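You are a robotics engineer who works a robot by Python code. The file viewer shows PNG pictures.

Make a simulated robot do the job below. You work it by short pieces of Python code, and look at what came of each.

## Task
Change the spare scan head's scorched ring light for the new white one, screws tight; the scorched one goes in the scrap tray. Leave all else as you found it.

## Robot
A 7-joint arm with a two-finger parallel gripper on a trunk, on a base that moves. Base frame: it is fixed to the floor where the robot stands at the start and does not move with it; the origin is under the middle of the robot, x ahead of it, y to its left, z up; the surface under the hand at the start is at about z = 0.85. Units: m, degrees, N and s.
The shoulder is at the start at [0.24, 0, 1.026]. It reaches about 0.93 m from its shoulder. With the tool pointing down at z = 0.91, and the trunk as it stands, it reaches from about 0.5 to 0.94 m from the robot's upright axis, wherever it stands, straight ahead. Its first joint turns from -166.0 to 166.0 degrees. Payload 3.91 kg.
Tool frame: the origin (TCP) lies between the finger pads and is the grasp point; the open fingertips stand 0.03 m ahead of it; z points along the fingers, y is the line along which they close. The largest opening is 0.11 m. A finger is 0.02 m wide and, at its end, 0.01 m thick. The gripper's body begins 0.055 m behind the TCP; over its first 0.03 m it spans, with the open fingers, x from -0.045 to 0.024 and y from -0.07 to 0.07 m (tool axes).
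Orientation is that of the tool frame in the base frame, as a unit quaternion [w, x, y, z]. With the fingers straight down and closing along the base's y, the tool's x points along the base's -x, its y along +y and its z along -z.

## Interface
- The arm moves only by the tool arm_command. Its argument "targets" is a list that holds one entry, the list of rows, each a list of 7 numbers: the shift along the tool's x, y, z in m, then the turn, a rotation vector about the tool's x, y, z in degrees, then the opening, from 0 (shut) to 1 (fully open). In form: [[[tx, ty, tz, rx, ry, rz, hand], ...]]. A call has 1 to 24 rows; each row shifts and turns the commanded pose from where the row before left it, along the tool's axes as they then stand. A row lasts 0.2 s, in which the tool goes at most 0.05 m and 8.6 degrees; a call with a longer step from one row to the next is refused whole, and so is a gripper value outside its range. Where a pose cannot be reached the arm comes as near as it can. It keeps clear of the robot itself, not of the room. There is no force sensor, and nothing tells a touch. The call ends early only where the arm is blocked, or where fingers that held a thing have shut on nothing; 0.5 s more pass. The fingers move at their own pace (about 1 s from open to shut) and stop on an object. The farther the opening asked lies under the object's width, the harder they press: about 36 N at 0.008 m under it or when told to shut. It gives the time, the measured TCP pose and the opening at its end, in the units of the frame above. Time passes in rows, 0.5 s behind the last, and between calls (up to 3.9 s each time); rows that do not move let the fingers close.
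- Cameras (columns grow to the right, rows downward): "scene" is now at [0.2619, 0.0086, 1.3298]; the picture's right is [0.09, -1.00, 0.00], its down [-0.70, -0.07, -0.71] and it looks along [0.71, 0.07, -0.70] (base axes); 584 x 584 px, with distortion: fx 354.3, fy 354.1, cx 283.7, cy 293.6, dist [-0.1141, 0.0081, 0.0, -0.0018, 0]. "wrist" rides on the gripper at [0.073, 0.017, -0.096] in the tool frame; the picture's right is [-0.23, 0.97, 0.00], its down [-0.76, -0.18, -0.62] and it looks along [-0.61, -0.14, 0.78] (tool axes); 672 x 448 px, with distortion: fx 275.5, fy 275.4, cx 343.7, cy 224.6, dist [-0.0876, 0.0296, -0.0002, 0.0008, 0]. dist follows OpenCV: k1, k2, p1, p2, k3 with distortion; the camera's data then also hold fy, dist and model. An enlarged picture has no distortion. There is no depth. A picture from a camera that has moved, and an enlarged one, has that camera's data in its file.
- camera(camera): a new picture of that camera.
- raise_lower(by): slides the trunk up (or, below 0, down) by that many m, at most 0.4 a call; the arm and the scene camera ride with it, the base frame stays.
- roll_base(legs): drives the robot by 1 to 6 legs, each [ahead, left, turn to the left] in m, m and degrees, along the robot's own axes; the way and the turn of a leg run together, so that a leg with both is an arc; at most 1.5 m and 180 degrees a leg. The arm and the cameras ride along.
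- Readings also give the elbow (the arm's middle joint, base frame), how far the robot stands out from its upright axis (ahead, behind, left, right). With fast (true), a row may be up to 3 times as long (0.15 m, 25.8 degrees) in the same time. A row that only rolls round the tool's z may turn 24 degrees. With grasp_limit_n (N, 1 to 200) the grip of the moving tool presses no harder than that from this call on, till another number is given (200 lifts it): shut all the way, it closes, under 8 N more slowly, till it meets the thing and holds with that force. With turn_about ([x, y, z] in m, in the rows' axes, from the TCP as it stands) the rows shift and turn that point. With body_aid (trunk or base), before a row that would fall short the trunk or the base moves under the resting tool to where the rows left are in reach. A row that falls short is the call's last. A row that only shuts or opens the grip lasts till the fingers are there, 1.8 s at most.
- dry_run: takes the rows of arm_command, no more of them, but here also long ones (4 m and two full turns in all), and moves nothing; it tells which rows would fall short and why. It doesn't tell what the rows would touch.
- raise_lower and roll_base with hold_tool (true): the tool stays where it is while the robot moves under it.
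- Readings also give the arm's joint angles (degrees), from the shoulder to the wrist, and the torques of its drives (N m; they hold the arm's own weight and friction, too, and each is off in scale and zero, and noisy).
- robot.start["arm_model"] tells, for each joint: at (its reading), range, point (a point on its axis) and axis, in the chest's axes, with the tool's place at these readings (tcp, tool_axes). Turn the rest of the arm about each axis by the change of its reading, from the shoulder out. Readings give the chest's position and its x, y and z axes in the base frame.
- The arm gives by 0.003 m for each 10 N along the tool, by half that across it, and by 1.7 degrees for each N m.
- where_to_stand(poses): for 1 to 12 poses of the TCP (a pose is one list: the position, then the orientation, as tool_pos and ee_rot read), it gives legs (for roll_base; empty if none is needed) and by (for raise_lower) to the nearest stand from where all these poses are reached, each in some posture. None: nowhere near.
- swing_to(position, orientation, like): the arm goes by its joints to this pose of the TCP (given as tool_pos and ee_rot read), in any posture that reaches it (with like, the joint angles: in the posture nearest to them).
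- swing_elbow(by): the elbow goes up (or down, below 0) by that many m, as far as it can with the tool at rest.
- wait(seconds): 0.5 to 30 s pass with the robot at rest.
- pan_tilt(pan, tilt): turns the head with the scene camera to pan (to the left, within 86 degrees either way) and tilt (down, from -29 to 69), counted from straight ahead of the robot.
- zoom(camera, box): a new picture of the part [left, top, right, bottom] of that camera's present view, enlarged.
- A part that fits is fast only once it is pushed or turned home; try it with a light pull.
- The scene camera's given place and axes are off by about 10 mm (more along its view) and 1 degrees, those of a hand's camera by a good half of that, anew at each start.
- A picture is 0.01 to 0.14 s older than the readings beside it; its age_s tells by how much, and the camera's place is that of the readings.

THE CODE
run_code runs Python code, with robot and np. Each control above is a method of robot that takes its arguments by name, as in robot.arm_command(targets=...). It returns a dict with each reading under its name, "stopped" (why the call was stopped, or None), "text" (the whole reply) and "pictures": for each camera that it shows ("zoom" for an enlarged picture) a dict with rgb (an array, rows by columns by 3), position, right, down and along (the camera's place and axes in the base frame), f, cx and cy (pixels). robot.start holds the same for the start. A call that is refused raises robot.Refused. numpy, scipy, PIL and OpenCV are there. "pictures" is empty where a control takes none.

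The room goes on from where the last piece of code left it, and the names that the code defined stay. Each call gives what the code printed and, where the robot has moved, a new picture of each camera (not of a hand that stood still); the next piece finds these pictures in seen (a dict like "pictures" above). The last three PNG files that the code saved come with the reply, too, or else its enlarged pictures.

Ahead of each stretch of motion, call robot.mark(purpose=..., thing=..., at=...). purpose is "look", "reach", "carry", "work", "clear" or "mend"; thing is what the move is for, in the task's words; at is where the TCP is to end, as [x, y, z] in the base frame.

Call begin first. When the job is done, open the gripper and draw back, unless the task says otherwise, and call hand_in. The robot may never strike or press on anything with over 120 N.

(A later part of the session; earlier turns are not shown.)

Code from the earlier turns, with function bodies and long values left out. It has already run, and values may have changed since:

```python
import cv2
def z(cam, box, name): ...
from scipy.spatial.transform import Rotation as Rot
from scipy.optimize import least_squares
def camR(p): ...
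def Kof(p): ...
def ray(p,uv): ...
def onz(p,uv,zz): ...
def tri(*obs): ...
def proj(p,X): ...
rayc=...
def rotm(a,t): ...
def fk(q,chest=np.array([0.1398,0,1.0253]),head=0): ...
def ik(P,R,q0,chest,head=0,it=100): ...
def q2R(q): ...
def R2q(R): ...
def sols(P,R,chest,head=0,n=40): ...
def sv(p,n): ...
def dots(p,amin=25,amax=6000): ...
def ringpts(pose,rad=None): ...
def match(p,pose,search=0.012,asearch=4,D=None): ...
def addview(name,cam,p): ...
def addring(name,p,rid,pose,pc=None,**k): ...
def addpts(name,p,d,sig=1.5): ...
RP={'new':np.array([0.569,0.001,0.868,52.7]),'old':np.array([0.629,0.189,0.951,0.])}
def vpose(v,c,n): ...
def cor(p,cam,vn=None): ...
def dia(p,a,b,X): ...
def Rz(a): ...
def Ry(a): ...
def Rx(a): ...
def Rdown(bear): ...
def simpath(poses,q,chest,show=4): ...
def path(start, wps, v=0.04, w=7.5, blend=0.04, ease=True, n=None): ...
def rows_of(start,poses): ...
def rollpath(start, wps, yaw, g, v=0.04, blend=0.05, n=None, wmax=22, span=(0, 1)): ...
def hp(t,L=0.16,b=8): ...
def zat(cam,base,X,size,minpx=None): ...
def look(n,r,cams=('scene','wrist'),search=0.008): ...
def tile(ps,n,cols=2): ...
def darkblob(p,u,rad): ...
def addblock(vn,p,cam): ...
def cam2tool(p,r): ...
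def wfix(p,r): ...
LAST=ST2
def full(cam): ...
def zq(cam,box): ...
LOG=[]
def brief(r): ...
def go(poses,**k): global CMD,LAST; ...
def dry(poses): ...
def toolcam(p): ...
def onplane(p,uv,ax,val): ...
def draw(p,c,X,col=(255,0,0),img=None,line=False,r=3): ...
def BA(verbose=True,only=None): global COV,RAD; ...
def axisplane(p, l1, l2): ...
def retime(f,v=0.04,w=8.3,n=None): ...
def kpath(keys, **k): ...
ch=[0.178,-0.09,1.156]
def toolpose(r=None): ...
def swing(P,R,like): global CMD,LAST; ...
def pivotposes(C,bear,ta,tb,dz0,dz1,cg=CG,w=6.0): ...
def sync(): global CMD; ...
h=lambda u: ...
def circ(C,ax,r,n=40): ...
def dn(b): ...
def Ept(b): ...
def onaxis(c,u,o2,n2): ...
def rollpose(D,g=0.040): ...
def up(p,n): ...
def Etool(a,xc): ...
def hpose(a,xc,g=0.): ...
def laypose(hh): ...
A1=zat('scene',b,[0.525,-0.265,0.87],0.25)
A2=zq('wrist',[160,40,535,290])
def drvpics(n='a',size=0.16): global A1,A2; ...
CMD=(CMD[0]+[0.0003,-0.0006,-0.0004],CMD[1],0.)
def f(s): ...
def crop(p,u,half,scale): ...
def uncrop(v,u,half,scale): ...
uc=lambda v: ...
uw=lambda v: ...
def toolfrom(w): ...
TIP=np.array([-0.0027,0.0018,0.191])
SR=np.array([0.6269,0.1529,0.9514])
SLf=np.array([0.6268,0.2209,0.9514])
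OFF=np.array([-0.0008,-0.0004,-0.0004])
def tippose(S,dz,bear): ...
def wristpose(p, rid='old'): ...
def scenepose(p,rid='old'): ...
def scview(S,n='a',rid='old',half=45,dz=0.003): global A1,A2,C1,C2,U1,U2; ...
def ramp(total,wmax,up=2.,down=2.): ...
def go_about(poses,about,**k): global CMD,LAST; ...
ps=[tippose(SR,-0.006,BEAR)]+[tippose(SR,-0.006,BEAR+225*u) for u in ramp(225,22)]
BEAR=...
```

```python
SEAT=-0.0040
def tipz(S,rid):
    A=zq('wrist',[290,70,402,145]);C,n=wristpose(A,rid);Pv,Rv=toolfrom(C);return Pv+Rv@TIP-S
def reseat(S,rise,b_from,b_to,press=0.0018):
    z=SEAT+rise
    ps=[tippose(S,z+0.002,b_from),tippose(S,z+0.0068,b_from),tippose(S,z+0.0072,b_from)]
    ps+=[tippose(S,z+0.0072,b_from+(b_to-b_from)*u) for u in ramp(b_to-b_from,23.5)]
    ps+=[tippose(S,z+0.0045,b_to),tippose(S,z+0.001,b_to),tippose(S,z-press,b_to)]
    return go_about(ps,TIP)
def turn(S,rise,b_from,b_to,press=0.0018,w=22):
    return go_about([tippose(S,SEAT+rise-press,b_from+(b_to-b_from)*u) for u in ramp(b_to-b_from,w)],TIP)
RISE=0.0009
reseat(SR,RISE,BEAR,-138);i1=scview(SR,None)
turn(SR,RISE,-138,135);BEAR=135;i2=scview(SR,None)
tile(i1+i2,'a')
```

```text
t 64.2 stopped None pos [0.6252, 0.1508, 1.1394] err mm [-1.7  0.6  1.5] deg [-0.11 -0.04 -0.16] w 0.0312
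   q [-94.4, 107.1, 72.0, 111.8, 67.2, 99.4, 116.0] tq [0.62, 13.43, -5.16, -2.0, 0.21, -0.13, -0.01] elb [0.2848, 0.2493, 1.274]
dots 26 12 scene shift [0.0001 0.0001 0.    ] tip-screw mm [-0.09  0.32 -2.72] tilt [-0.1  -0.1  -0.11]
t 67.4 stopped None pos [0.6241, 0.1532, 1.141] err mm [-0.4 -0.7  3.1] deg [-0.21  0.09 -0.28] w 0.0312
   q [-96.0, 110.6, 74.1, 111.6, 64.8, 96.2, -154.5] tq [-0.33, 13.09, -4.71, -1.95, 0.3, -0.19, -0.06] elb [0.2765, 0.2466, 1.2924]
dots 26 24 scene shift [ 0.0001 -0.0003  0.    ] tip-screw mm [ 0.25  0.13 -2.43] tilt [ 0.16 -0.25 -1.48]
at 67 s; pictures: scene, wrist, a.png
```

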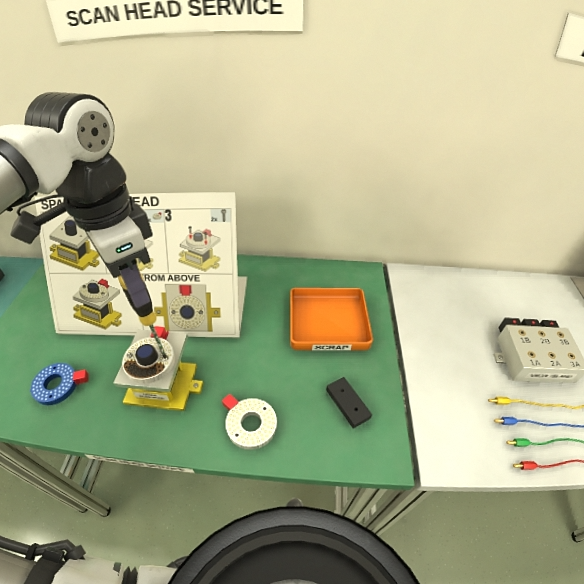

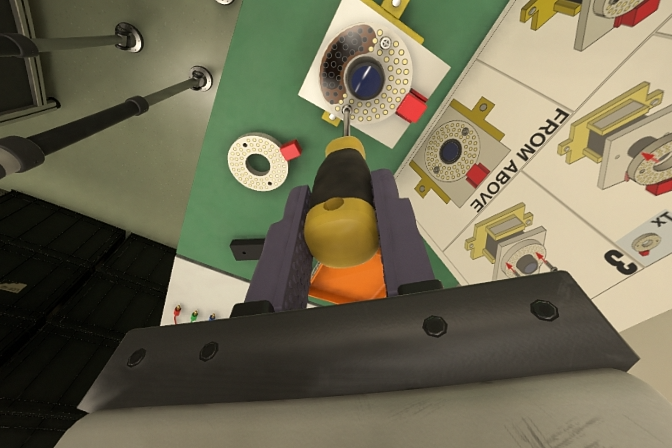

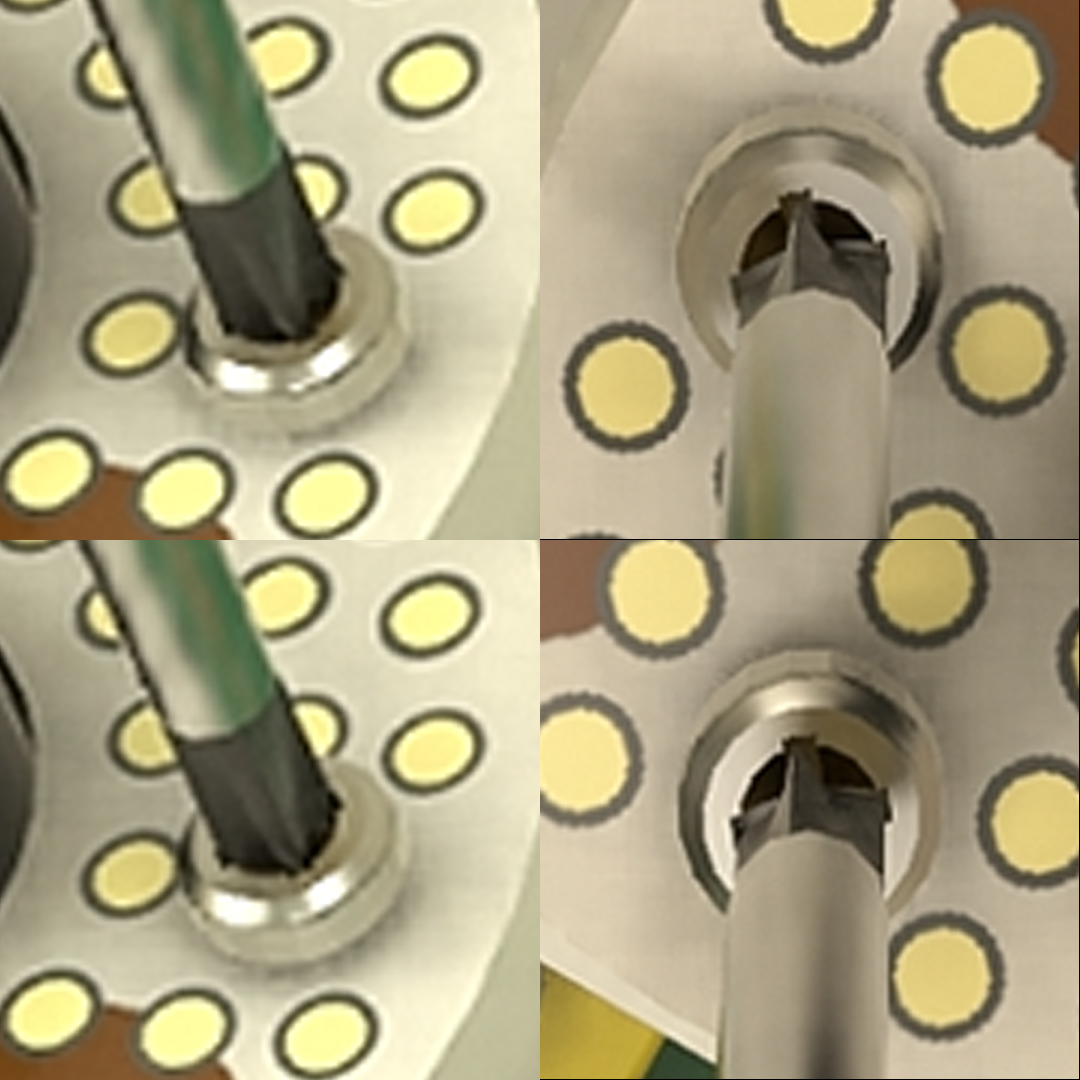

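```python
def headimg(S,rid='old'):
    A=zq('scene',[100,308,197,405]);C,n=scenepose(A,rid);return A,C
def headshift(ref,cur,S,rise):
    # match the front of the screw head between two scene pictures; returns rise and sideways shift (m)
    (A,C),(B,Dc)=ref,cur;X=S+[0,0,rise-0.001];u=proj(C,X)[0]+[0,6];v=proj(Dc,X)[0]+[0,6]
    t=cv2.cvtColor(crop(A,u,14,6),cv2.COLOR_RGB2GRAY)[30:-30];im=cv2.cvtColor(crop(B,v,30,6),cv2.COLOR_RGB2GRAY)[30:-30]
    m=cv2.matchTemplate(im,t,cv2.TM_CCOEFF_NORMED);_,sc,_,loc=cv2.minMaxLoc(m);d=(np.array(loc)-96)/6
    ez=(proj(C,X+[0,0,.001])[0]-proj(C,X)[0])/.001;los=X-C['position'];side=np.cross([0,0,1],los);side/=np.linalg.norm(side);es=(proj(C,X+side*.001)[0]-proj(C,X)[0])/.001
    a=np.linalg.solve(np.c_[ez,es],d);return a[0],a[1],sc
def unscrew(S,n,b0=-138,b1=135):
    global RISE,BEAR
    ims=[];ref=headimg(S)
    for k in range(n):
        reseat(S,RISE,BEAR,b0,press=0.0014);BEAR=b0
        e=LAST['tool_pos'][2]-CMD[0][2]
        if e>0.0032: print('not seated',e);ims+=scview(S,None);break
        turn(S,RISE,b0,b1,press=0.0014);BEAR=b1
        cur=headimg(S);dz,ds,sc=headshift(ref,cur,S,RISE);ref=cur;RISE+=dz
        print('>>> rise',round(RISE*1e3,2),'step',round(dz*1e3,2),'side',round(ds*1e3,2),'score',round(sc,2));ims+=scview(S,None,dz=0.005)
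        if dz<0.0005 or dz>0.001 or sc<0.8:break
    tile([cv2.resize(i,None,fx=.7,fy=.7,interpolation=cv2.INTER_AREA) for i in ims],'a',4)
RISE=0.00162
unscrew(SR,3)
```

```text
t 71.3 stopped None pos [0.626, 0.15, 1.1402] err mm [-0.9 -0.2  1.2] deg [-0.11 -0.04 -0.06] w 0.0312
   q [-93.9, 105.8, 71.3, 111.6, 67.9, 100.7, 115.6] tq [0.73, 13.16, -5.41, -2.42, 0.31, -0.28, 0.05] elb [0.2892, 0.255, 1.2651]
t 74.5 stopped None pos [0.6242, 0.152, 1.1411] err mm [-0.3 -1.9  2.1] deg [ 0.3   0.12 -0.18] w 0.0312
   q [-96.2, 112.1, 74.8, 111.7, 64.0, 95.1, -154.4] tq [0.77, 12.87, -5.51, -2.4, 0.11, -0.13, -0.02] elb [0.28, 0.2404, 1.299]
>>> rise 2.43 step 0.81 side 0.01 score 0.99
dots 27 25 scene shift [0.0001 0.0001 0.    ] tip-screw mm [ 0.36  0.06 -1.68] tilt [ 0.55 -0.18 -1.19]
t 78.5 stopped None pos [0.6263, 0.1509, 1.1412] err mm [-0.6  0.7  1.4] deg [-0.32 -0.12  0.09] w 0.0312
   q [-94.4, 107.2, 72.0, 111.5, 66.9, 99.5, 116.1] tq [0.23, 12.76, -5.61, -1.84, 0.29, -0.23, -0.07] elb [0.2834, 0.2552, 1.2719]
t 81.8 stopped None pos [0.6236, 0.1536, 1.1416] err mm [-0.9 -0.3  1.8] deg [ 0.11 -0.04 -0.18] w 0.0312
   q [-96.1, 111.0, 74.0, 111.6, 64.6, 96.1, -154.7] tq [0.08, 13.15, -5.84, -2.1, 0.19, -0.07, -0.04] elb [0.2784, 0.2445, 1.2922]
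>>> rise 3.13 step 0.7 side -0.02 score 0.98
dots 26 24 scene shift [0.0001 0.0001 0.    ] tip-screw mm [ 0.34  0.2  -0.79] tilt [ 0.14 -0.11 -0.32]
t 85.8 stopped None pos [0.6262, 0.1505, 1.1414] err mm [-0.7  0.3  0.9] deg [-0.02 -0.26 -0.16] w 0.0312
   q [-94.0, 106.0, 71.2, 111.7, 67.8, 100.6, 115.7] tq [0.8, 13.38, -5.82, -2.43, 0.12, -0.32, 0.01] elb [0.2891, 0.2549, 1.2692]
t 89.0 stopped None pos [0.6248, 0.1537, 1.1423] err mm [ 0.3 -0.2  1.8] deg [-0.26 -0.02 -0.39] w 0.0312
   q [-96.4, 112.1, 74.7, 111.2, 63.6, 95.2, -153.7] tq [0.18, 12.52, -4.59, -2.17, 0.12, -0.27, -0.05] elb [0.2811, 0.2432, 1.299]
>>> rise 3.87 step 0.73 side 0.02 score 0.98
dots 26 24 scene shift [ 0.     -0.0001  0.    ] tip-screw mm [ 0.36  0.19 -0.21] tilt [ 0.04 -0.21 -1.5 ]
at 89 s; pictures: scene, wrist, a.png
```

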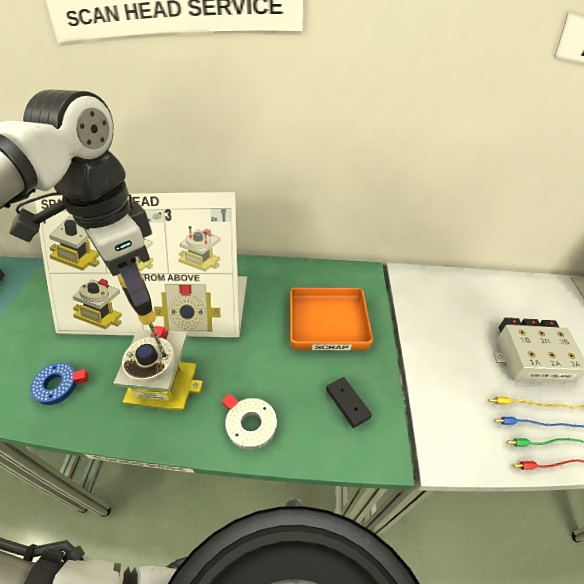

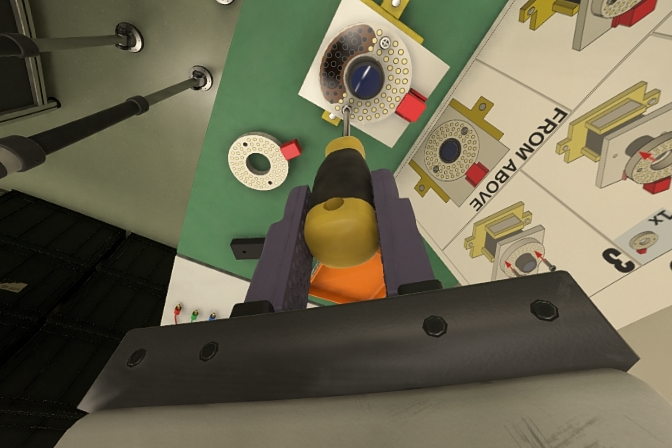

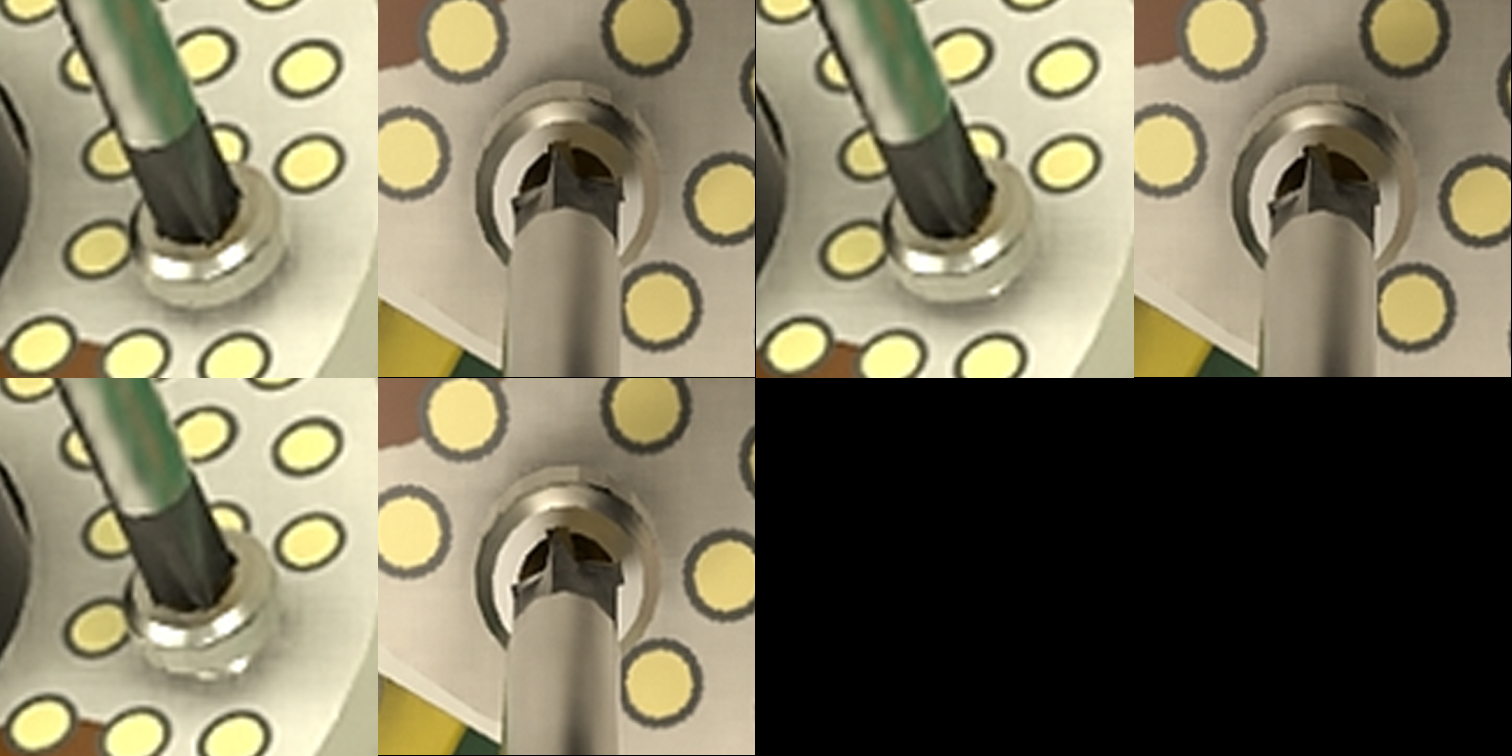

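```python
OFF=np.array([-0.0006,-0.0002,-0.0003])
unscrew(SR,4)
```

```text
t 93.0 stopped None pos [0.6264, 0.1503, 1.1432] err mm [-0.3  0.3  2. ] deg [-0.07 -0.15 -0.27] w 0.0312
   q [-94.3, 106.8, 71.5, 111.6, 67.2, 100.0, 116.0] tq [0.37, 12.97, -5.51, -2.03, -0.1, -0.05, -0.01] elb [0.2869, 0.2524, 1.2695]
t 96.3 stopped None pos [0.6242, 0.1525, 1.1423] err mm [-0.1 -1.2  1.1] deg [ 0.34  0.23 -0.28] w 0.0312
   q [-95.7, 111.1, 74.0, 111.4, 64.6, 96.4, -154.9] tq [0.95, 12.98, -4.51, -2.58, -0.18, -0.13, -0.07] elb [0.279, 0.2422, 1.2961]
>>> rise 4.64 step 0.77 side -0.04 score 0.98
dots 25 24 scene shift [0.     0.0002 0.    ] tip-screw mm [0.52 0.15 0.74] tilt [ 0.35  0.14 -0.25]
t 100.2 stopped None pos [0.6272, 0.1501, 1.1441] err mm [0.5 0.1 2.2] deg [ 0.17  0.19 -0.27] w 0.0312
   q [-93.7, 106.1, 70.9, 111.4, 67.7, 101.1, 115.6] tq [1.26, 14.53, -6.14, -2.09, 0.15, -0.25, -0.12] elb [0.2907, 0.2541, 1.2656]
t 103.4 stopped None pos [0.624, 0.1525, 1.1434] err mm [-0.3 -1.2  1.5] deg [ 0.02 -0.26 -0.18] w 0.0312
   q [-96.4, 111.8, 74.3, 111.6, 64.0, 95.4, -154.3] tq [0.65, 12.86, -5.88, -2.6, 0.03, -0.09, -0.04] elb [0.2769, 0.2401, 1.2989]
>>> rise 5.47 step 0.83 side 0.16 score 0.98
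dots 27 25 scene shift [ 0.     -0.0001  0.    ] tip-screw mm [0.69 0.55 1.08] tilt [ 0.3  -0.34 -0.53]
t 107.4 stopped None pos [0.6257, 0.1482, 1.1438] err mm [-1.  -1.8  1. ] deg [ 0.3  -0.13 -0.06] w 0.0312
   q [-93.9, 106.6, 71.0, 111.7, 67.5, 100.7, 115.3] tq [0.57, 13.45, -5.97, -2.25, 0.21, -0.17, -0.01] elb [0.2911, 0.2534, 1.2681]
t 110.7 stopped None pos [0.6221, 0.1527, 1.1433] err mm [-2.2 -1.   0.5] deg [ 0.34 -0.39 -0.03] w 0.0312
   q [-96.2, 110.9, 73.6, 111.8, 64.8, 96.4, -155.2] tq [0.44, 12.81, -6.09, -2.18, 0.1, -0.07, -0.07] elb [0.2742, 0.2433, 1.2925]
>>> rise 5.28 step -0.19 side 0.1 score 0.99
dots 24 26 scene shift [ 0. -0.  0.] tip-screw mm [0.4  0.67 0.97] tilt [ 0.39 -0.41  0.05]
at 111 s; pictures: scene, wrist, a.png
```

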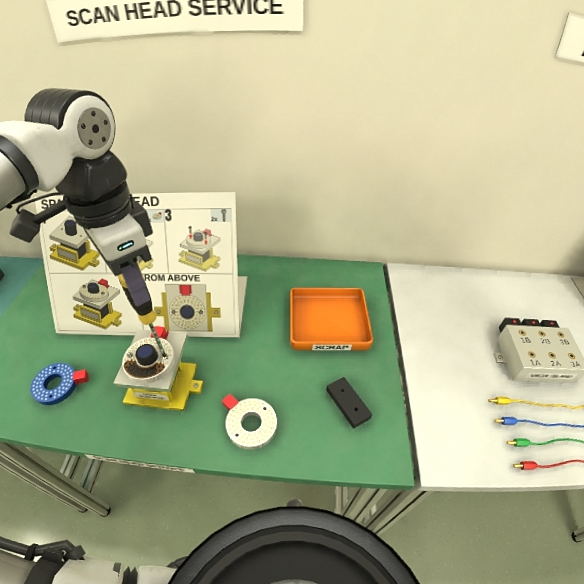

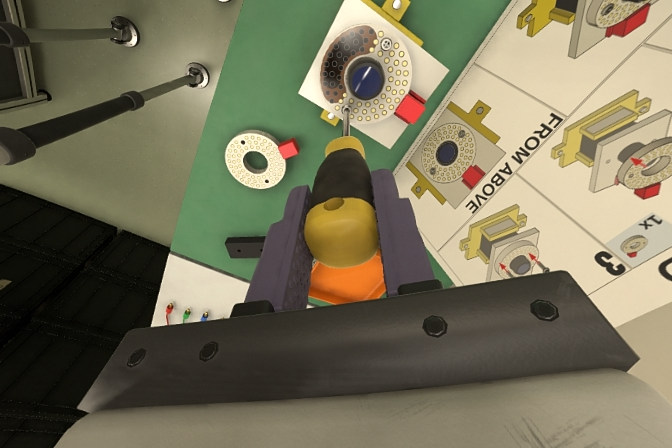

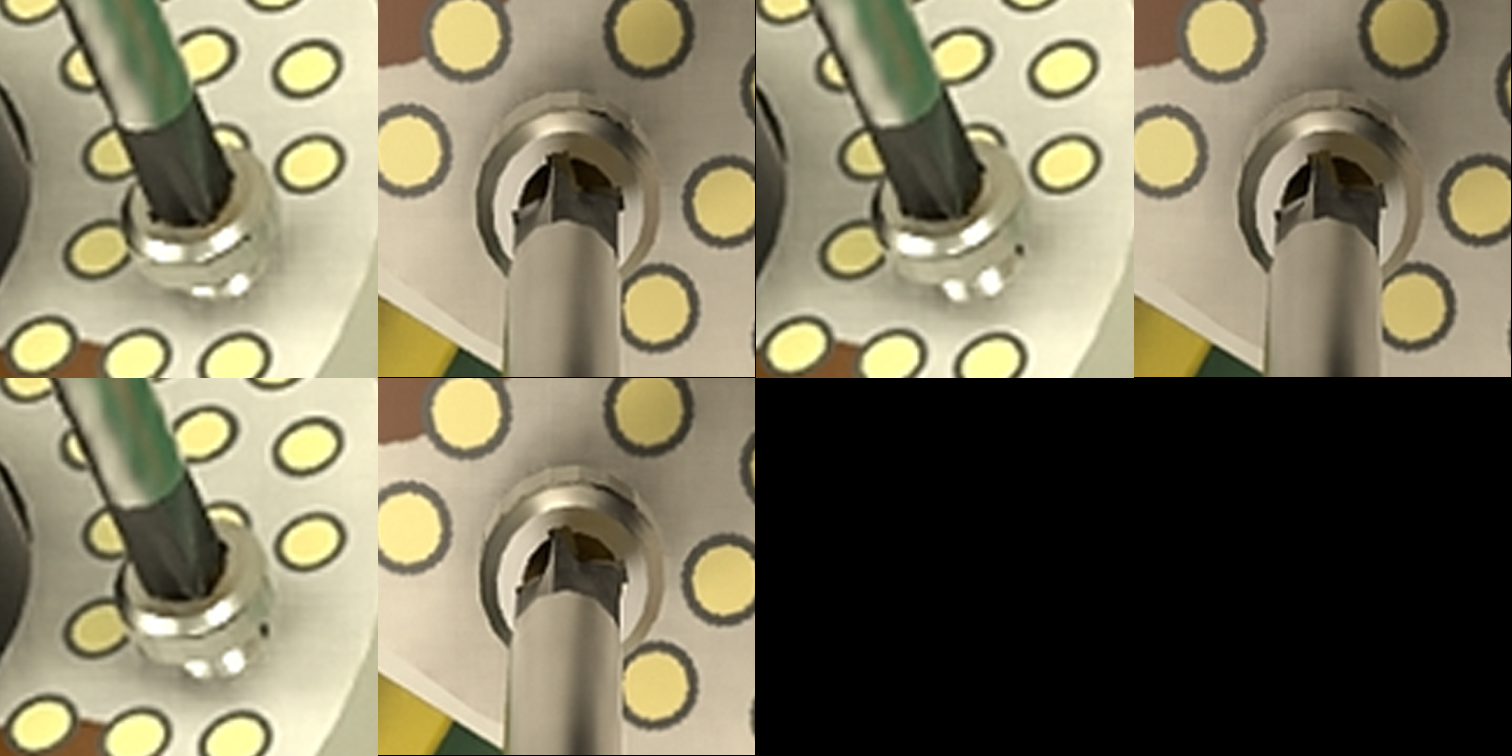

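```python
ps=path(CMD,[tippose(SR,0.027,BEAR)],v=0.008)
robot.mark(purpose='clear',thing='screwdriver (lift off the right screw)',at=ps[-1][0].tolist())
r=go(ps)
_=scview(SR,half=80,dz=0.012)
```

```text
t 112.1 stopped None pos [0.6231, 0.153, 1.1689] err mm [-1.2 -0.7 -0.8] deg [ 0.21 -0.09 -0.39] w 0.0312
   q [-96.0, 112.7, 71.4, 109.5, 62.4, 98.4, -154.0] tq [0.49, 14.03, -7.35, -3.43, 0.07, 0.05, -0.03] elb [0.2782, 0.2393, 1.3057]
dots 29 26 scene shift [ 0.0001 -0.      0.    ] tip-screw mm [ 0.25 -0.05 26.19] tilt [ 0.22 -0.13 -0.37]
at 112 s; pictures: scene, wrist, a.png
```

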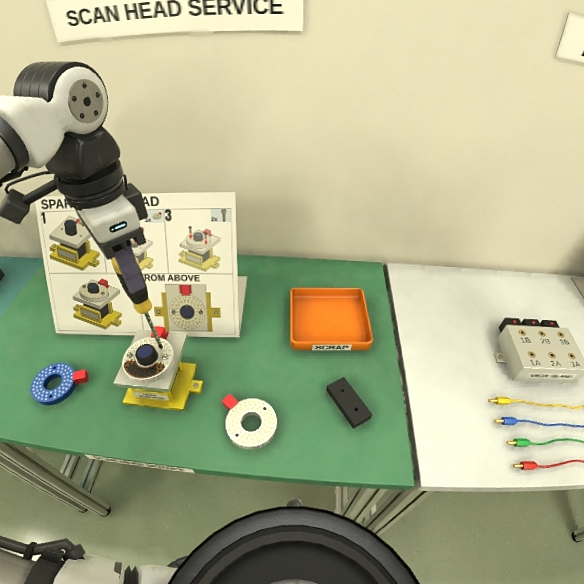

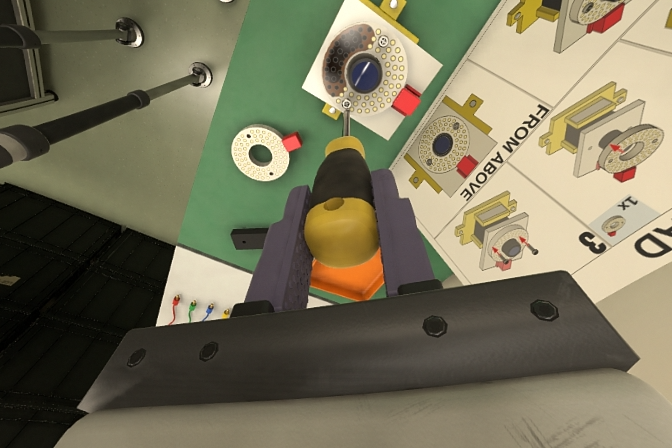

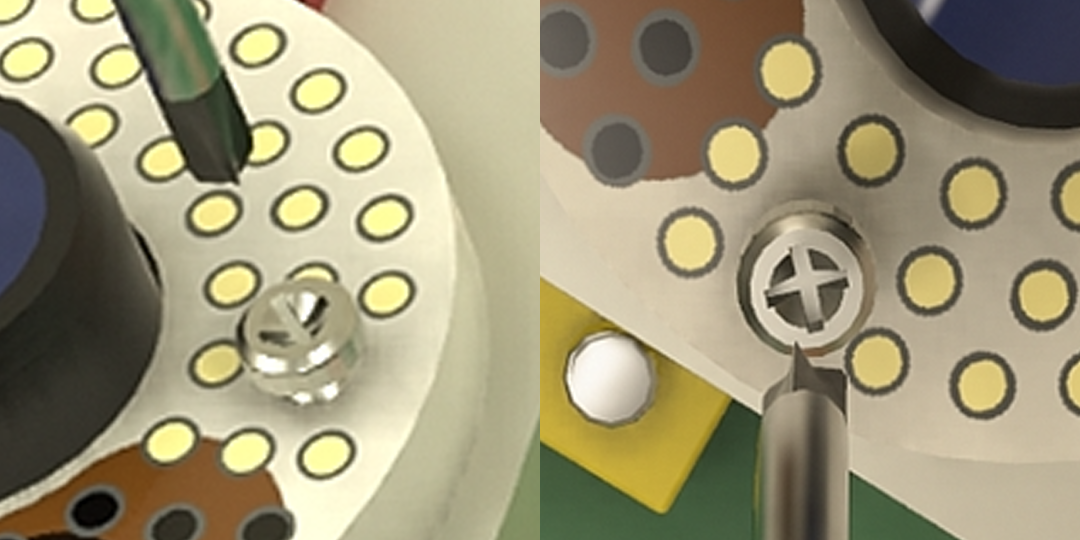

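```python
us=ramp(315,23);ps=[tippose(SR+(SLf-SR)*u,0.027,135-315*u) for u in us]
ps+=[tippose(SLf,z_,-180) for z_ in (0.02,0.011,0.004,-0.001,-0.0045)]
dry(ps)
robot.mark(purpose='work',thing='left screw (seat the bit)',at=ps[-1][0].tolist())
simpath([p[:2] for p in ps],LAST['joint angles'],ch,50)
```

```text
every row is in reach
0 [ -95.  111.   71.  108.   64.  100. -143.] 0.0 [[0.283, 0.244, 1.295], [0.624, 0.157, 1.375]]
19 [-92.  94.  65. 104.  79. 113. 165.] 0.0 [[0.298, 0.269, 1.197], [0.625, 0.219, 1.343]]
at 112 s; pictures: scene, wrist
```

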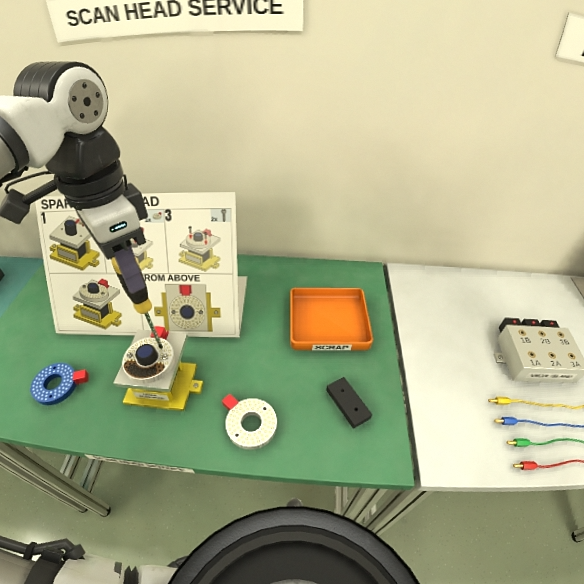

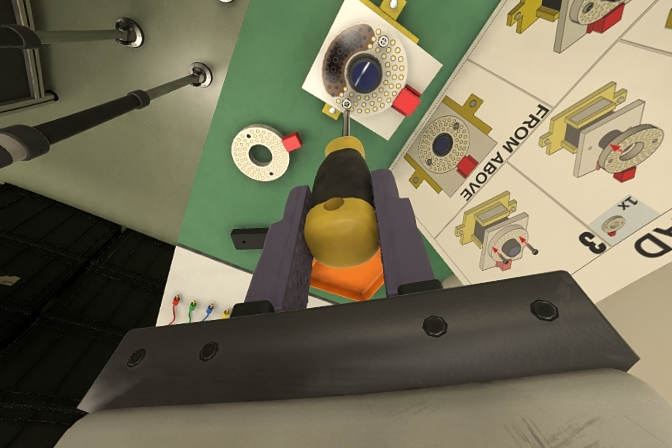

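```python
r=go(ps[:-5]+[ps[-6]],fast=True)
r=go(ps[-5:]+[ps[-1]]);BEAR=-180
_=scview(SLf)
```

```text
t 115.8 stopped None pos [0.6239, 0.218, 1.1683] err mm [-0.8 -1.3 -1.4] deg [ 0.11  0.11 -0.11] w 0.0312
   q [-94.8, 104.6, 69.1, 101.2, 70.9, 106.8, 168.3] tq [0.02, 16.21, -7.82, -1.66, 0.14, -0.14, -0.01] elb [0.2842, 0.2589, 1.259]
t 117.4 stopped None pos [0.6258, 0.2184, 1.1381] err mm [ 1.1 -0.9 -0.1] deg [ 0.34  0.11 -0.11] w 0.0312
   q [-95.3, 102.3, 71.4, 103.9, 73.4, 104.6, 167.4] tq [0.42, 14.73, -7.28, -0.86, -0.13, -0.28, 0.09] elb [0.2804, 0.259, 1.2427]
dots 31 18 scene shift [0.0001 0.     0.    ] tip-screw mm [ 0.25  0.56 -3.75] tilt [ 0.34  0.2  -0.1 ]
at 117 s; pictures: scene, wrist, a.png
```

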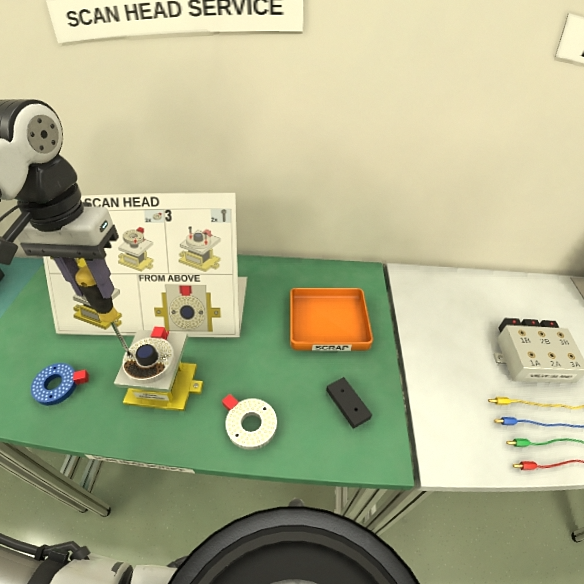

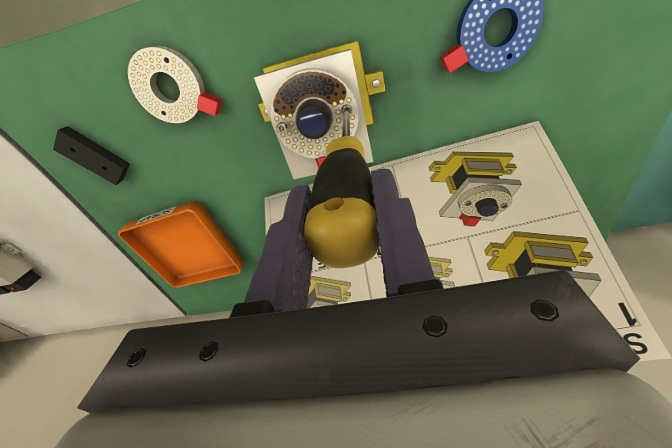

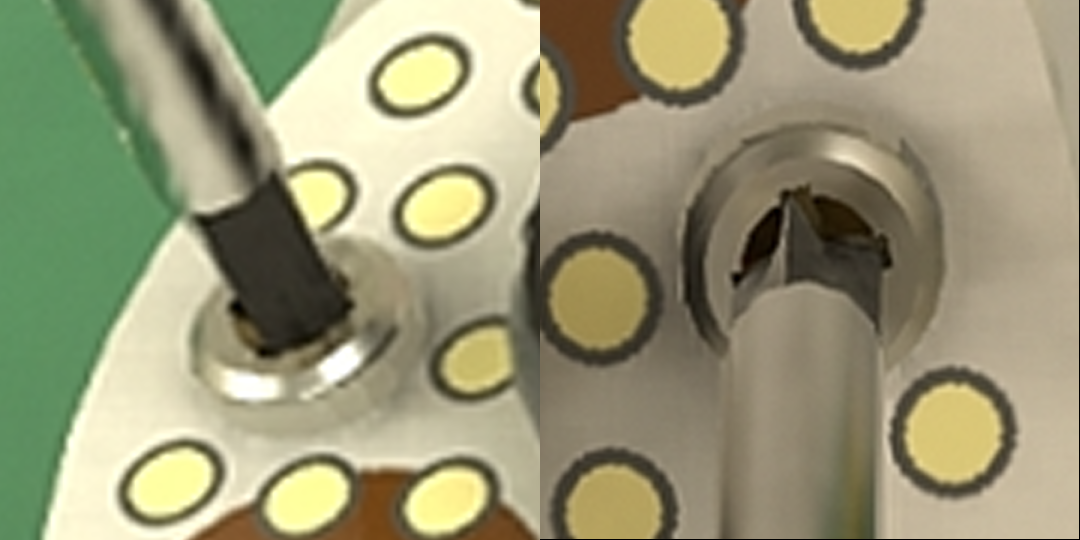

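```python
robot.mark(purpose='work',thing='left screw (unscrew)',at=tippose(SLf,0.001,145)[0].tolist())
H0=zq('wrist',[270,130,420,280])
r=go_about([tippose(SLf,-0.006,-180),tippose(SLf,-0.0075,-180)]+[tippose(SLf,-0.0075,-180+a) for a in (3,6,9)],TIP)
i1=scview(SLf,None);H1=zq('wrist',[270,130,420,280])
r=go_about([tippose(SLf,-0.0075+0.0015*min(1,u*4),-171+316*u) for u in ramp(316,22,up=5)],TIP);BEAR=145
i2=scview(SLf,None);RISE=0.0009
tile(i1+i2,'a');tile([H0,H1],'b')
```

```text
t 118.8 stopped None pos [0.6248, 0.2194, 1.1385] err mm [-0.2  0.5  3.3] deg [-0.02  0.23 -0.51] w 0.0312
   q [-95.3, 102.9, 72.1, 103.3, 72.7, 104.1, 159.3] tq [-0.07, 12.66, -4.65, -0.89, 0.11, -0.39, -0.17] elb [0.2771, 0.2593, 1.2465]
dots 32 22 scene shift [ 0.0001 -0.      0.    ] tip-screw mm [ 0.25  0.76 -3.77] tilt [-0.03  0.21 -0.51]
t 122.7 stopped None pos [0.6229, 0.2207, 1.14] err mm [-1.3 -0.5  3.3] deg [ 0.12 -0.4  -0.28] w 0.0312
   q [-98.5, 112.0, 78.4, 103.8, 65.9, 95.0, -153.4] tq [0.67, 13.1, -5.22, -1.5, -0.07, 0.09, -0.1] elb [0.2667, 0.243, 1.2975]
dots 32 11 scene shift [0.     0.0001 0.    ] tip-screw mm [ 0.72  0.52 -2.9 ] tilt [ 0.25 -0.48 -0.6 ]
at 123 s; pictures: scene, wrist, a.png, b.png
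```

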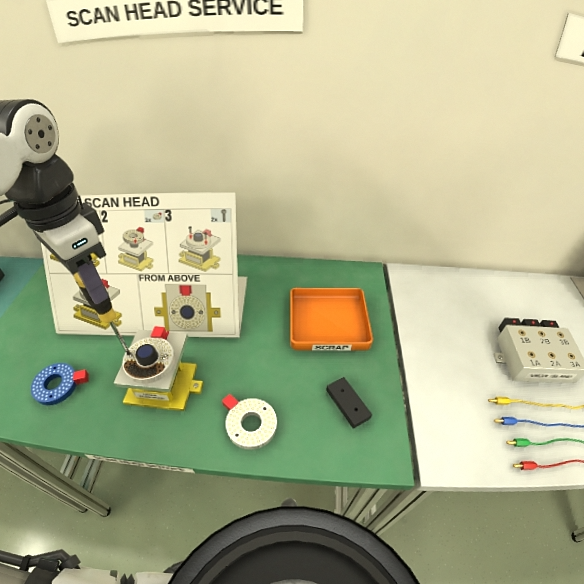

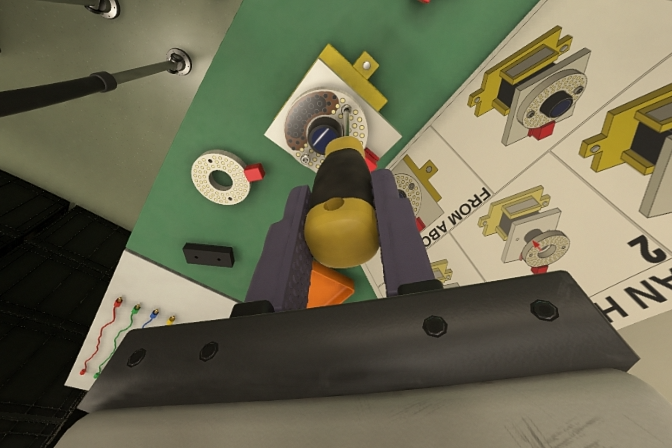

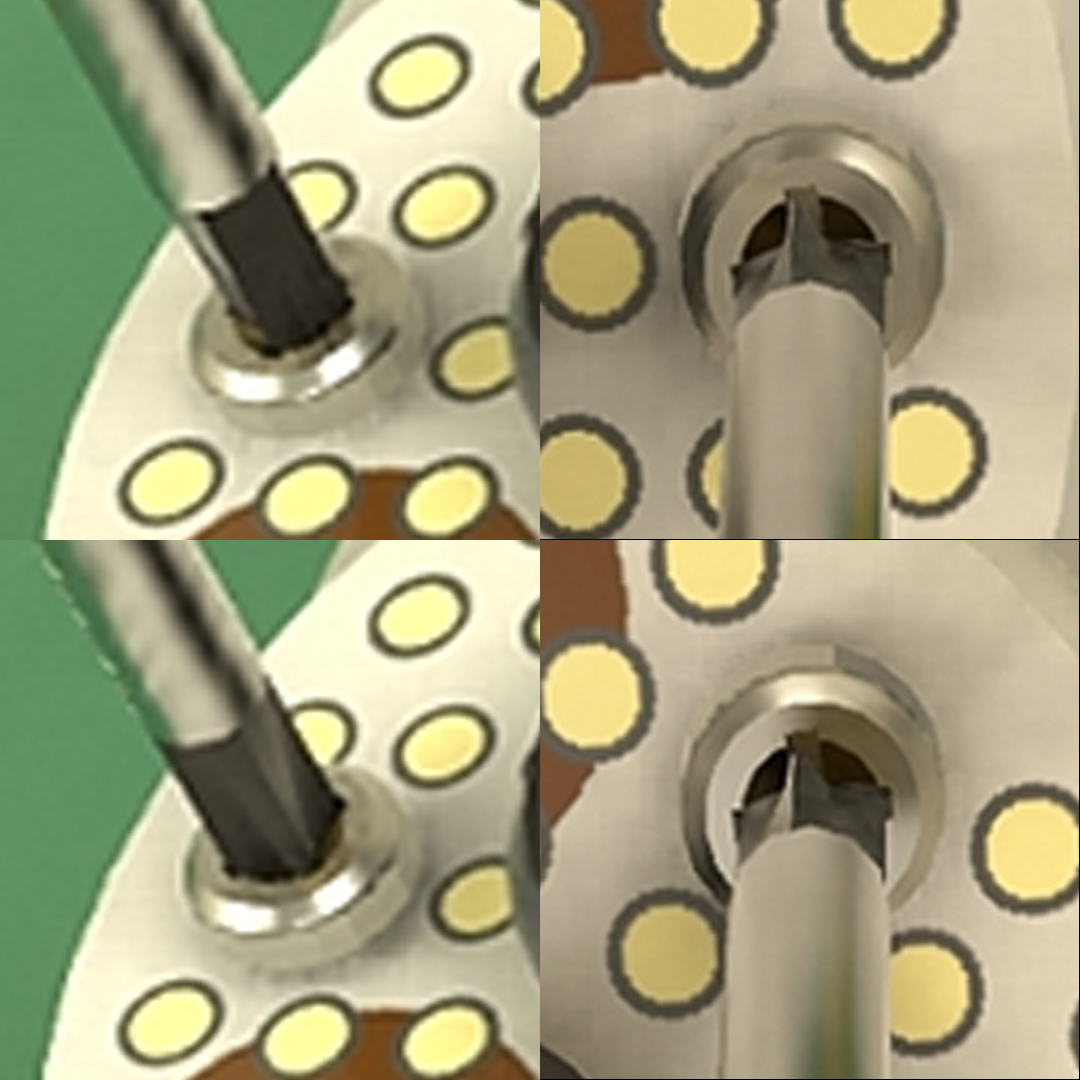

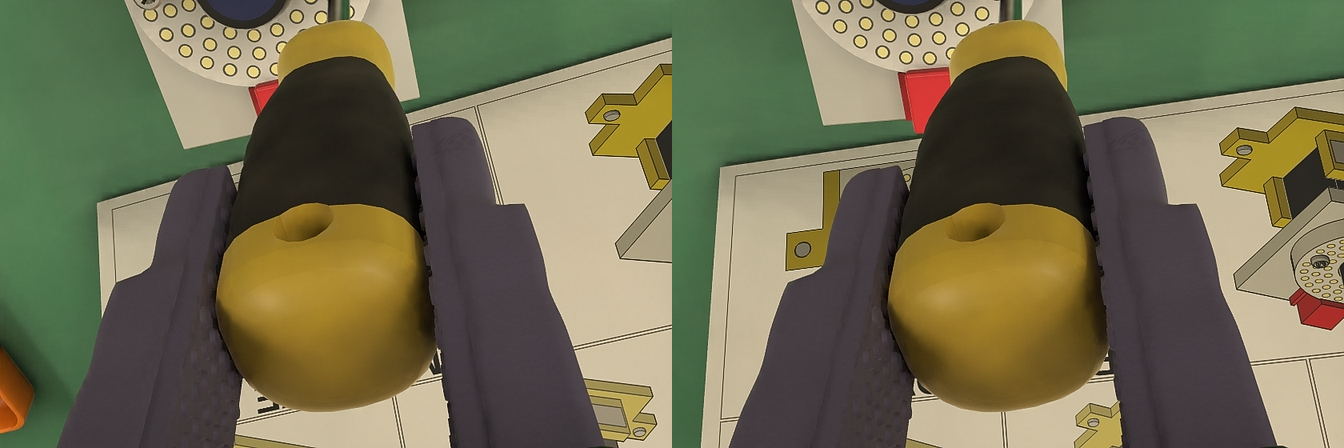

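```python
SLf=np.array([0.6269,0.2211,0.9514])
unscrew(SLf,6,b0=-129,b1=145)
```

```text
t 126.8 stopped None pos [0.6271, 0.2163, 1.1398] err mm [-0.1 -1.8  1.6] deg [ 0.36  0.04 -0.18] w 0.0312
   q [-96.2, 106.2, 74.1, 103.8, 70.5, 100.9, 117.5] tq [0.85, 14.72, -6.22, -1.45, -0.26, -0.22, -0.06] elb [0.2765, 0.2567, 1.266]
t 130.1 stopped None pos [0.6246, 0.2201, 1.1391] err mm [ 0.3 -1.3  0.9] deg [ 0.04 -0.25 -0.28] w 0.0312
   q [-98.3, 112.1, 78.5, 103.4, 65.7, 95.2, -153.3] tq [-0.02, 13.08, -5.61, -1.49, 0.04, -0.28, -0.07] elb [0.2682, 0.2437, 1.297]
>>> rise 1.6 step 0.7 side -0.02 score 0.99
dots 31 11 scene shift [ 0.0001 -0.      0.    ] tip-screw mm [ 0.7   0.1  -2.75] tilt [ 0.12 -0.23 -0.42]
t 134.3 stopped None pos [0.6276, 0.2174, 1.1407] err mm [ 0.4 -0.7  1.8] deg [ 0.16  0.2  -0.18] w 0.0312
   q [-96.1, 106.4, 74.3, 103.3, 70.2, 101.1, 117.7] tq [1.01, 14.09, -6.37, -1.31, -0.15, -0.36, 0.0] elb [0.2778, 0.2557, 1.266]
t 137.5 stopped None pos [0.6241, 0.2201, 1.1411] err mm [-0.2 -1.3  2.2] deg [ 0.    0.   -0.17] w 0.0312
   q [-98.1, 111.6, 78.1, 103.3, 66.1, 95.8, -153.6] tq [0.08, 14.35, -6.14, -2.09, 0.04, -0.02, -0.03] elb [0.2661, 0.2445, 1.294]
>>> rise 2.37 step 0.77 side 0.06 score 0.99
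dots 32 11 scene shift [-0.      0.0001  0.    ] tip-screw mm [ 0.42  0.35 -1.26] tilt [ 0.08 -0.03 -0.26]
t 141.6 stopped None pos [0.6246, 0.2169, 1.141] err mm [-2.6 -1.2  1.3] deg [0.36 0.04 0.29] w 0.0312
   q [-96.3, 106.3, 74.1, 103.7, 70.4, 101.0, 117.3] tq [0.84, 15.17, -6.35, -1.04, -0.21, -0.13, 0.02] elb [0.2748, 0.2571, 1.2671]
t 144.8 stopped None pos [0.6254, 0.2197, 1.1426] err mm [ 1.1 -1.7  2.9] deg [0.25 0.04 0.34] w 0.0312
   q [-98.1, 112.2, 78.3, 103.4, 65.8, 95.5, -154.1] tq [0.92, 13.93, -6.03, -2.52, 0.05, -0.21, -0.09] elb [0.266, 0.2434, 1.2964]
>>> rise 3.1 step 0.73 side 0.02 score 0.99
dots 32 11 scene shift [-0.      0.0001  0.    ] tip-screw mm [ 0.49  0.49 -0.29] tilt [0.43 0.07 0.02]
t 148.9 stopped None pos [0.6269, 0.2181, 1.1416] err mm [-0.3  0.   1.2] deg [0.06 0.41 0.08] w 0.0312
   q [-95.9, 106.4, 74.2, 103.0, 70.1, 101.4, 117.6] tq [1.02, 14.92, -6.57, -1.92, 0.07, -0.38, -0.04] elb [0.2799, 0.2562, 1.2634]
t 152.2 stopped None pos [0.6244, 0.2213, 1.1416] err mm [ 0.1 -0.1  1.2] deg [0.  0.  0.2] w 0.0312
   q [-98.1, 111.9, 78.0, 103.1, 65.9, 96.0, -153.7] tq [0.21, 13.42, -5.5, -1.65, -0.02, -0.08, 0.01] elb [0.2689, 0.2438, 1.2944]
>>> rise 3.9 step 0.8 side -0.0 score 0.99
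dots 32 11 scene shift [-0.  0.  0.] tip-screw mm [ 0.55  0.45 -0.25] tilt [ 0.1  -0.1  -0.17]
t 156.4 stopped None pos [0.6268, 0.2176, 1.143] err mm [-0.4 -0.5  1.8] deg [0.41 0.2  0.18] w 0.0312
   q [-95.9, 106.3, 74.0, 103.3, 70.4, 101.4, 117.1] tq [0.92, 14.66, -6.42, -2.09, 0.09, -0.37, -0.03] elb [0.2774, 0.2558, 1.2698]
t 159.5 stopped None pos [0.6243, 0.2195, 1.1412] err mm [ 0.  -1.9 -0. ] deg [ 0.4   0.12 -0.02] w 0.0312
   q [-97.9, 111.7, 77.7, 103.1, 66.1, 96.3, -153.9] tq [1.19, 14.4, -5.41, -2.19, -0.07, -0.11, -0.04] elb [0.2674, 0.2438, 1.2926]
>>> rise 4.63 step 0.73 side 0.02 score 0.99
dots 31 11 scene shift [0.     0.0003 0.    ] tip-screw mm [0.6  0.36 0.49] tilt [ 0.68 -0.22 -0.97]
t 163.4 stopped None pos [0.6262, 0.2185, 1.1446] err mm [-1.   0.4  2.7] deg [ 0.15 -0.05  0.34] w 0.0312
   q [-96.0, 105.7, 73.4, 103.3, 70.6, 101.9, 117.0] tq [0.18, 14.11, -6.32, -1.54, 0.2, -0.27, -0.1] elb [0.2767, 0.2563, 1.2632]
t 166.7 stopped None pos [0.6237, 0.2214, 1.1432] err mm [-0.6  0.   1.3] deg [ 0.11 -0.03  0.2 ] w 0.0312
   q [-98.0, 111.6, 77.9, 103.2, 66.2, 96.1, -153.9] tq [0.39, 13.67, -5.47, -1.59, 0.11, 0.03, -0.05] elb [0.2684, 0.2451, 1.2954]
>>> rise 5.37 step 0.73 side 0.23 score 0.99
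dots 32 10 scene shift [0.0001 0.     0.    ] tip-screw mm [0.63 0.81 1.33] tilt [ 0.21 -0.21 -0.18]
at 167 s; pictures: scene, wrist, a.png
```

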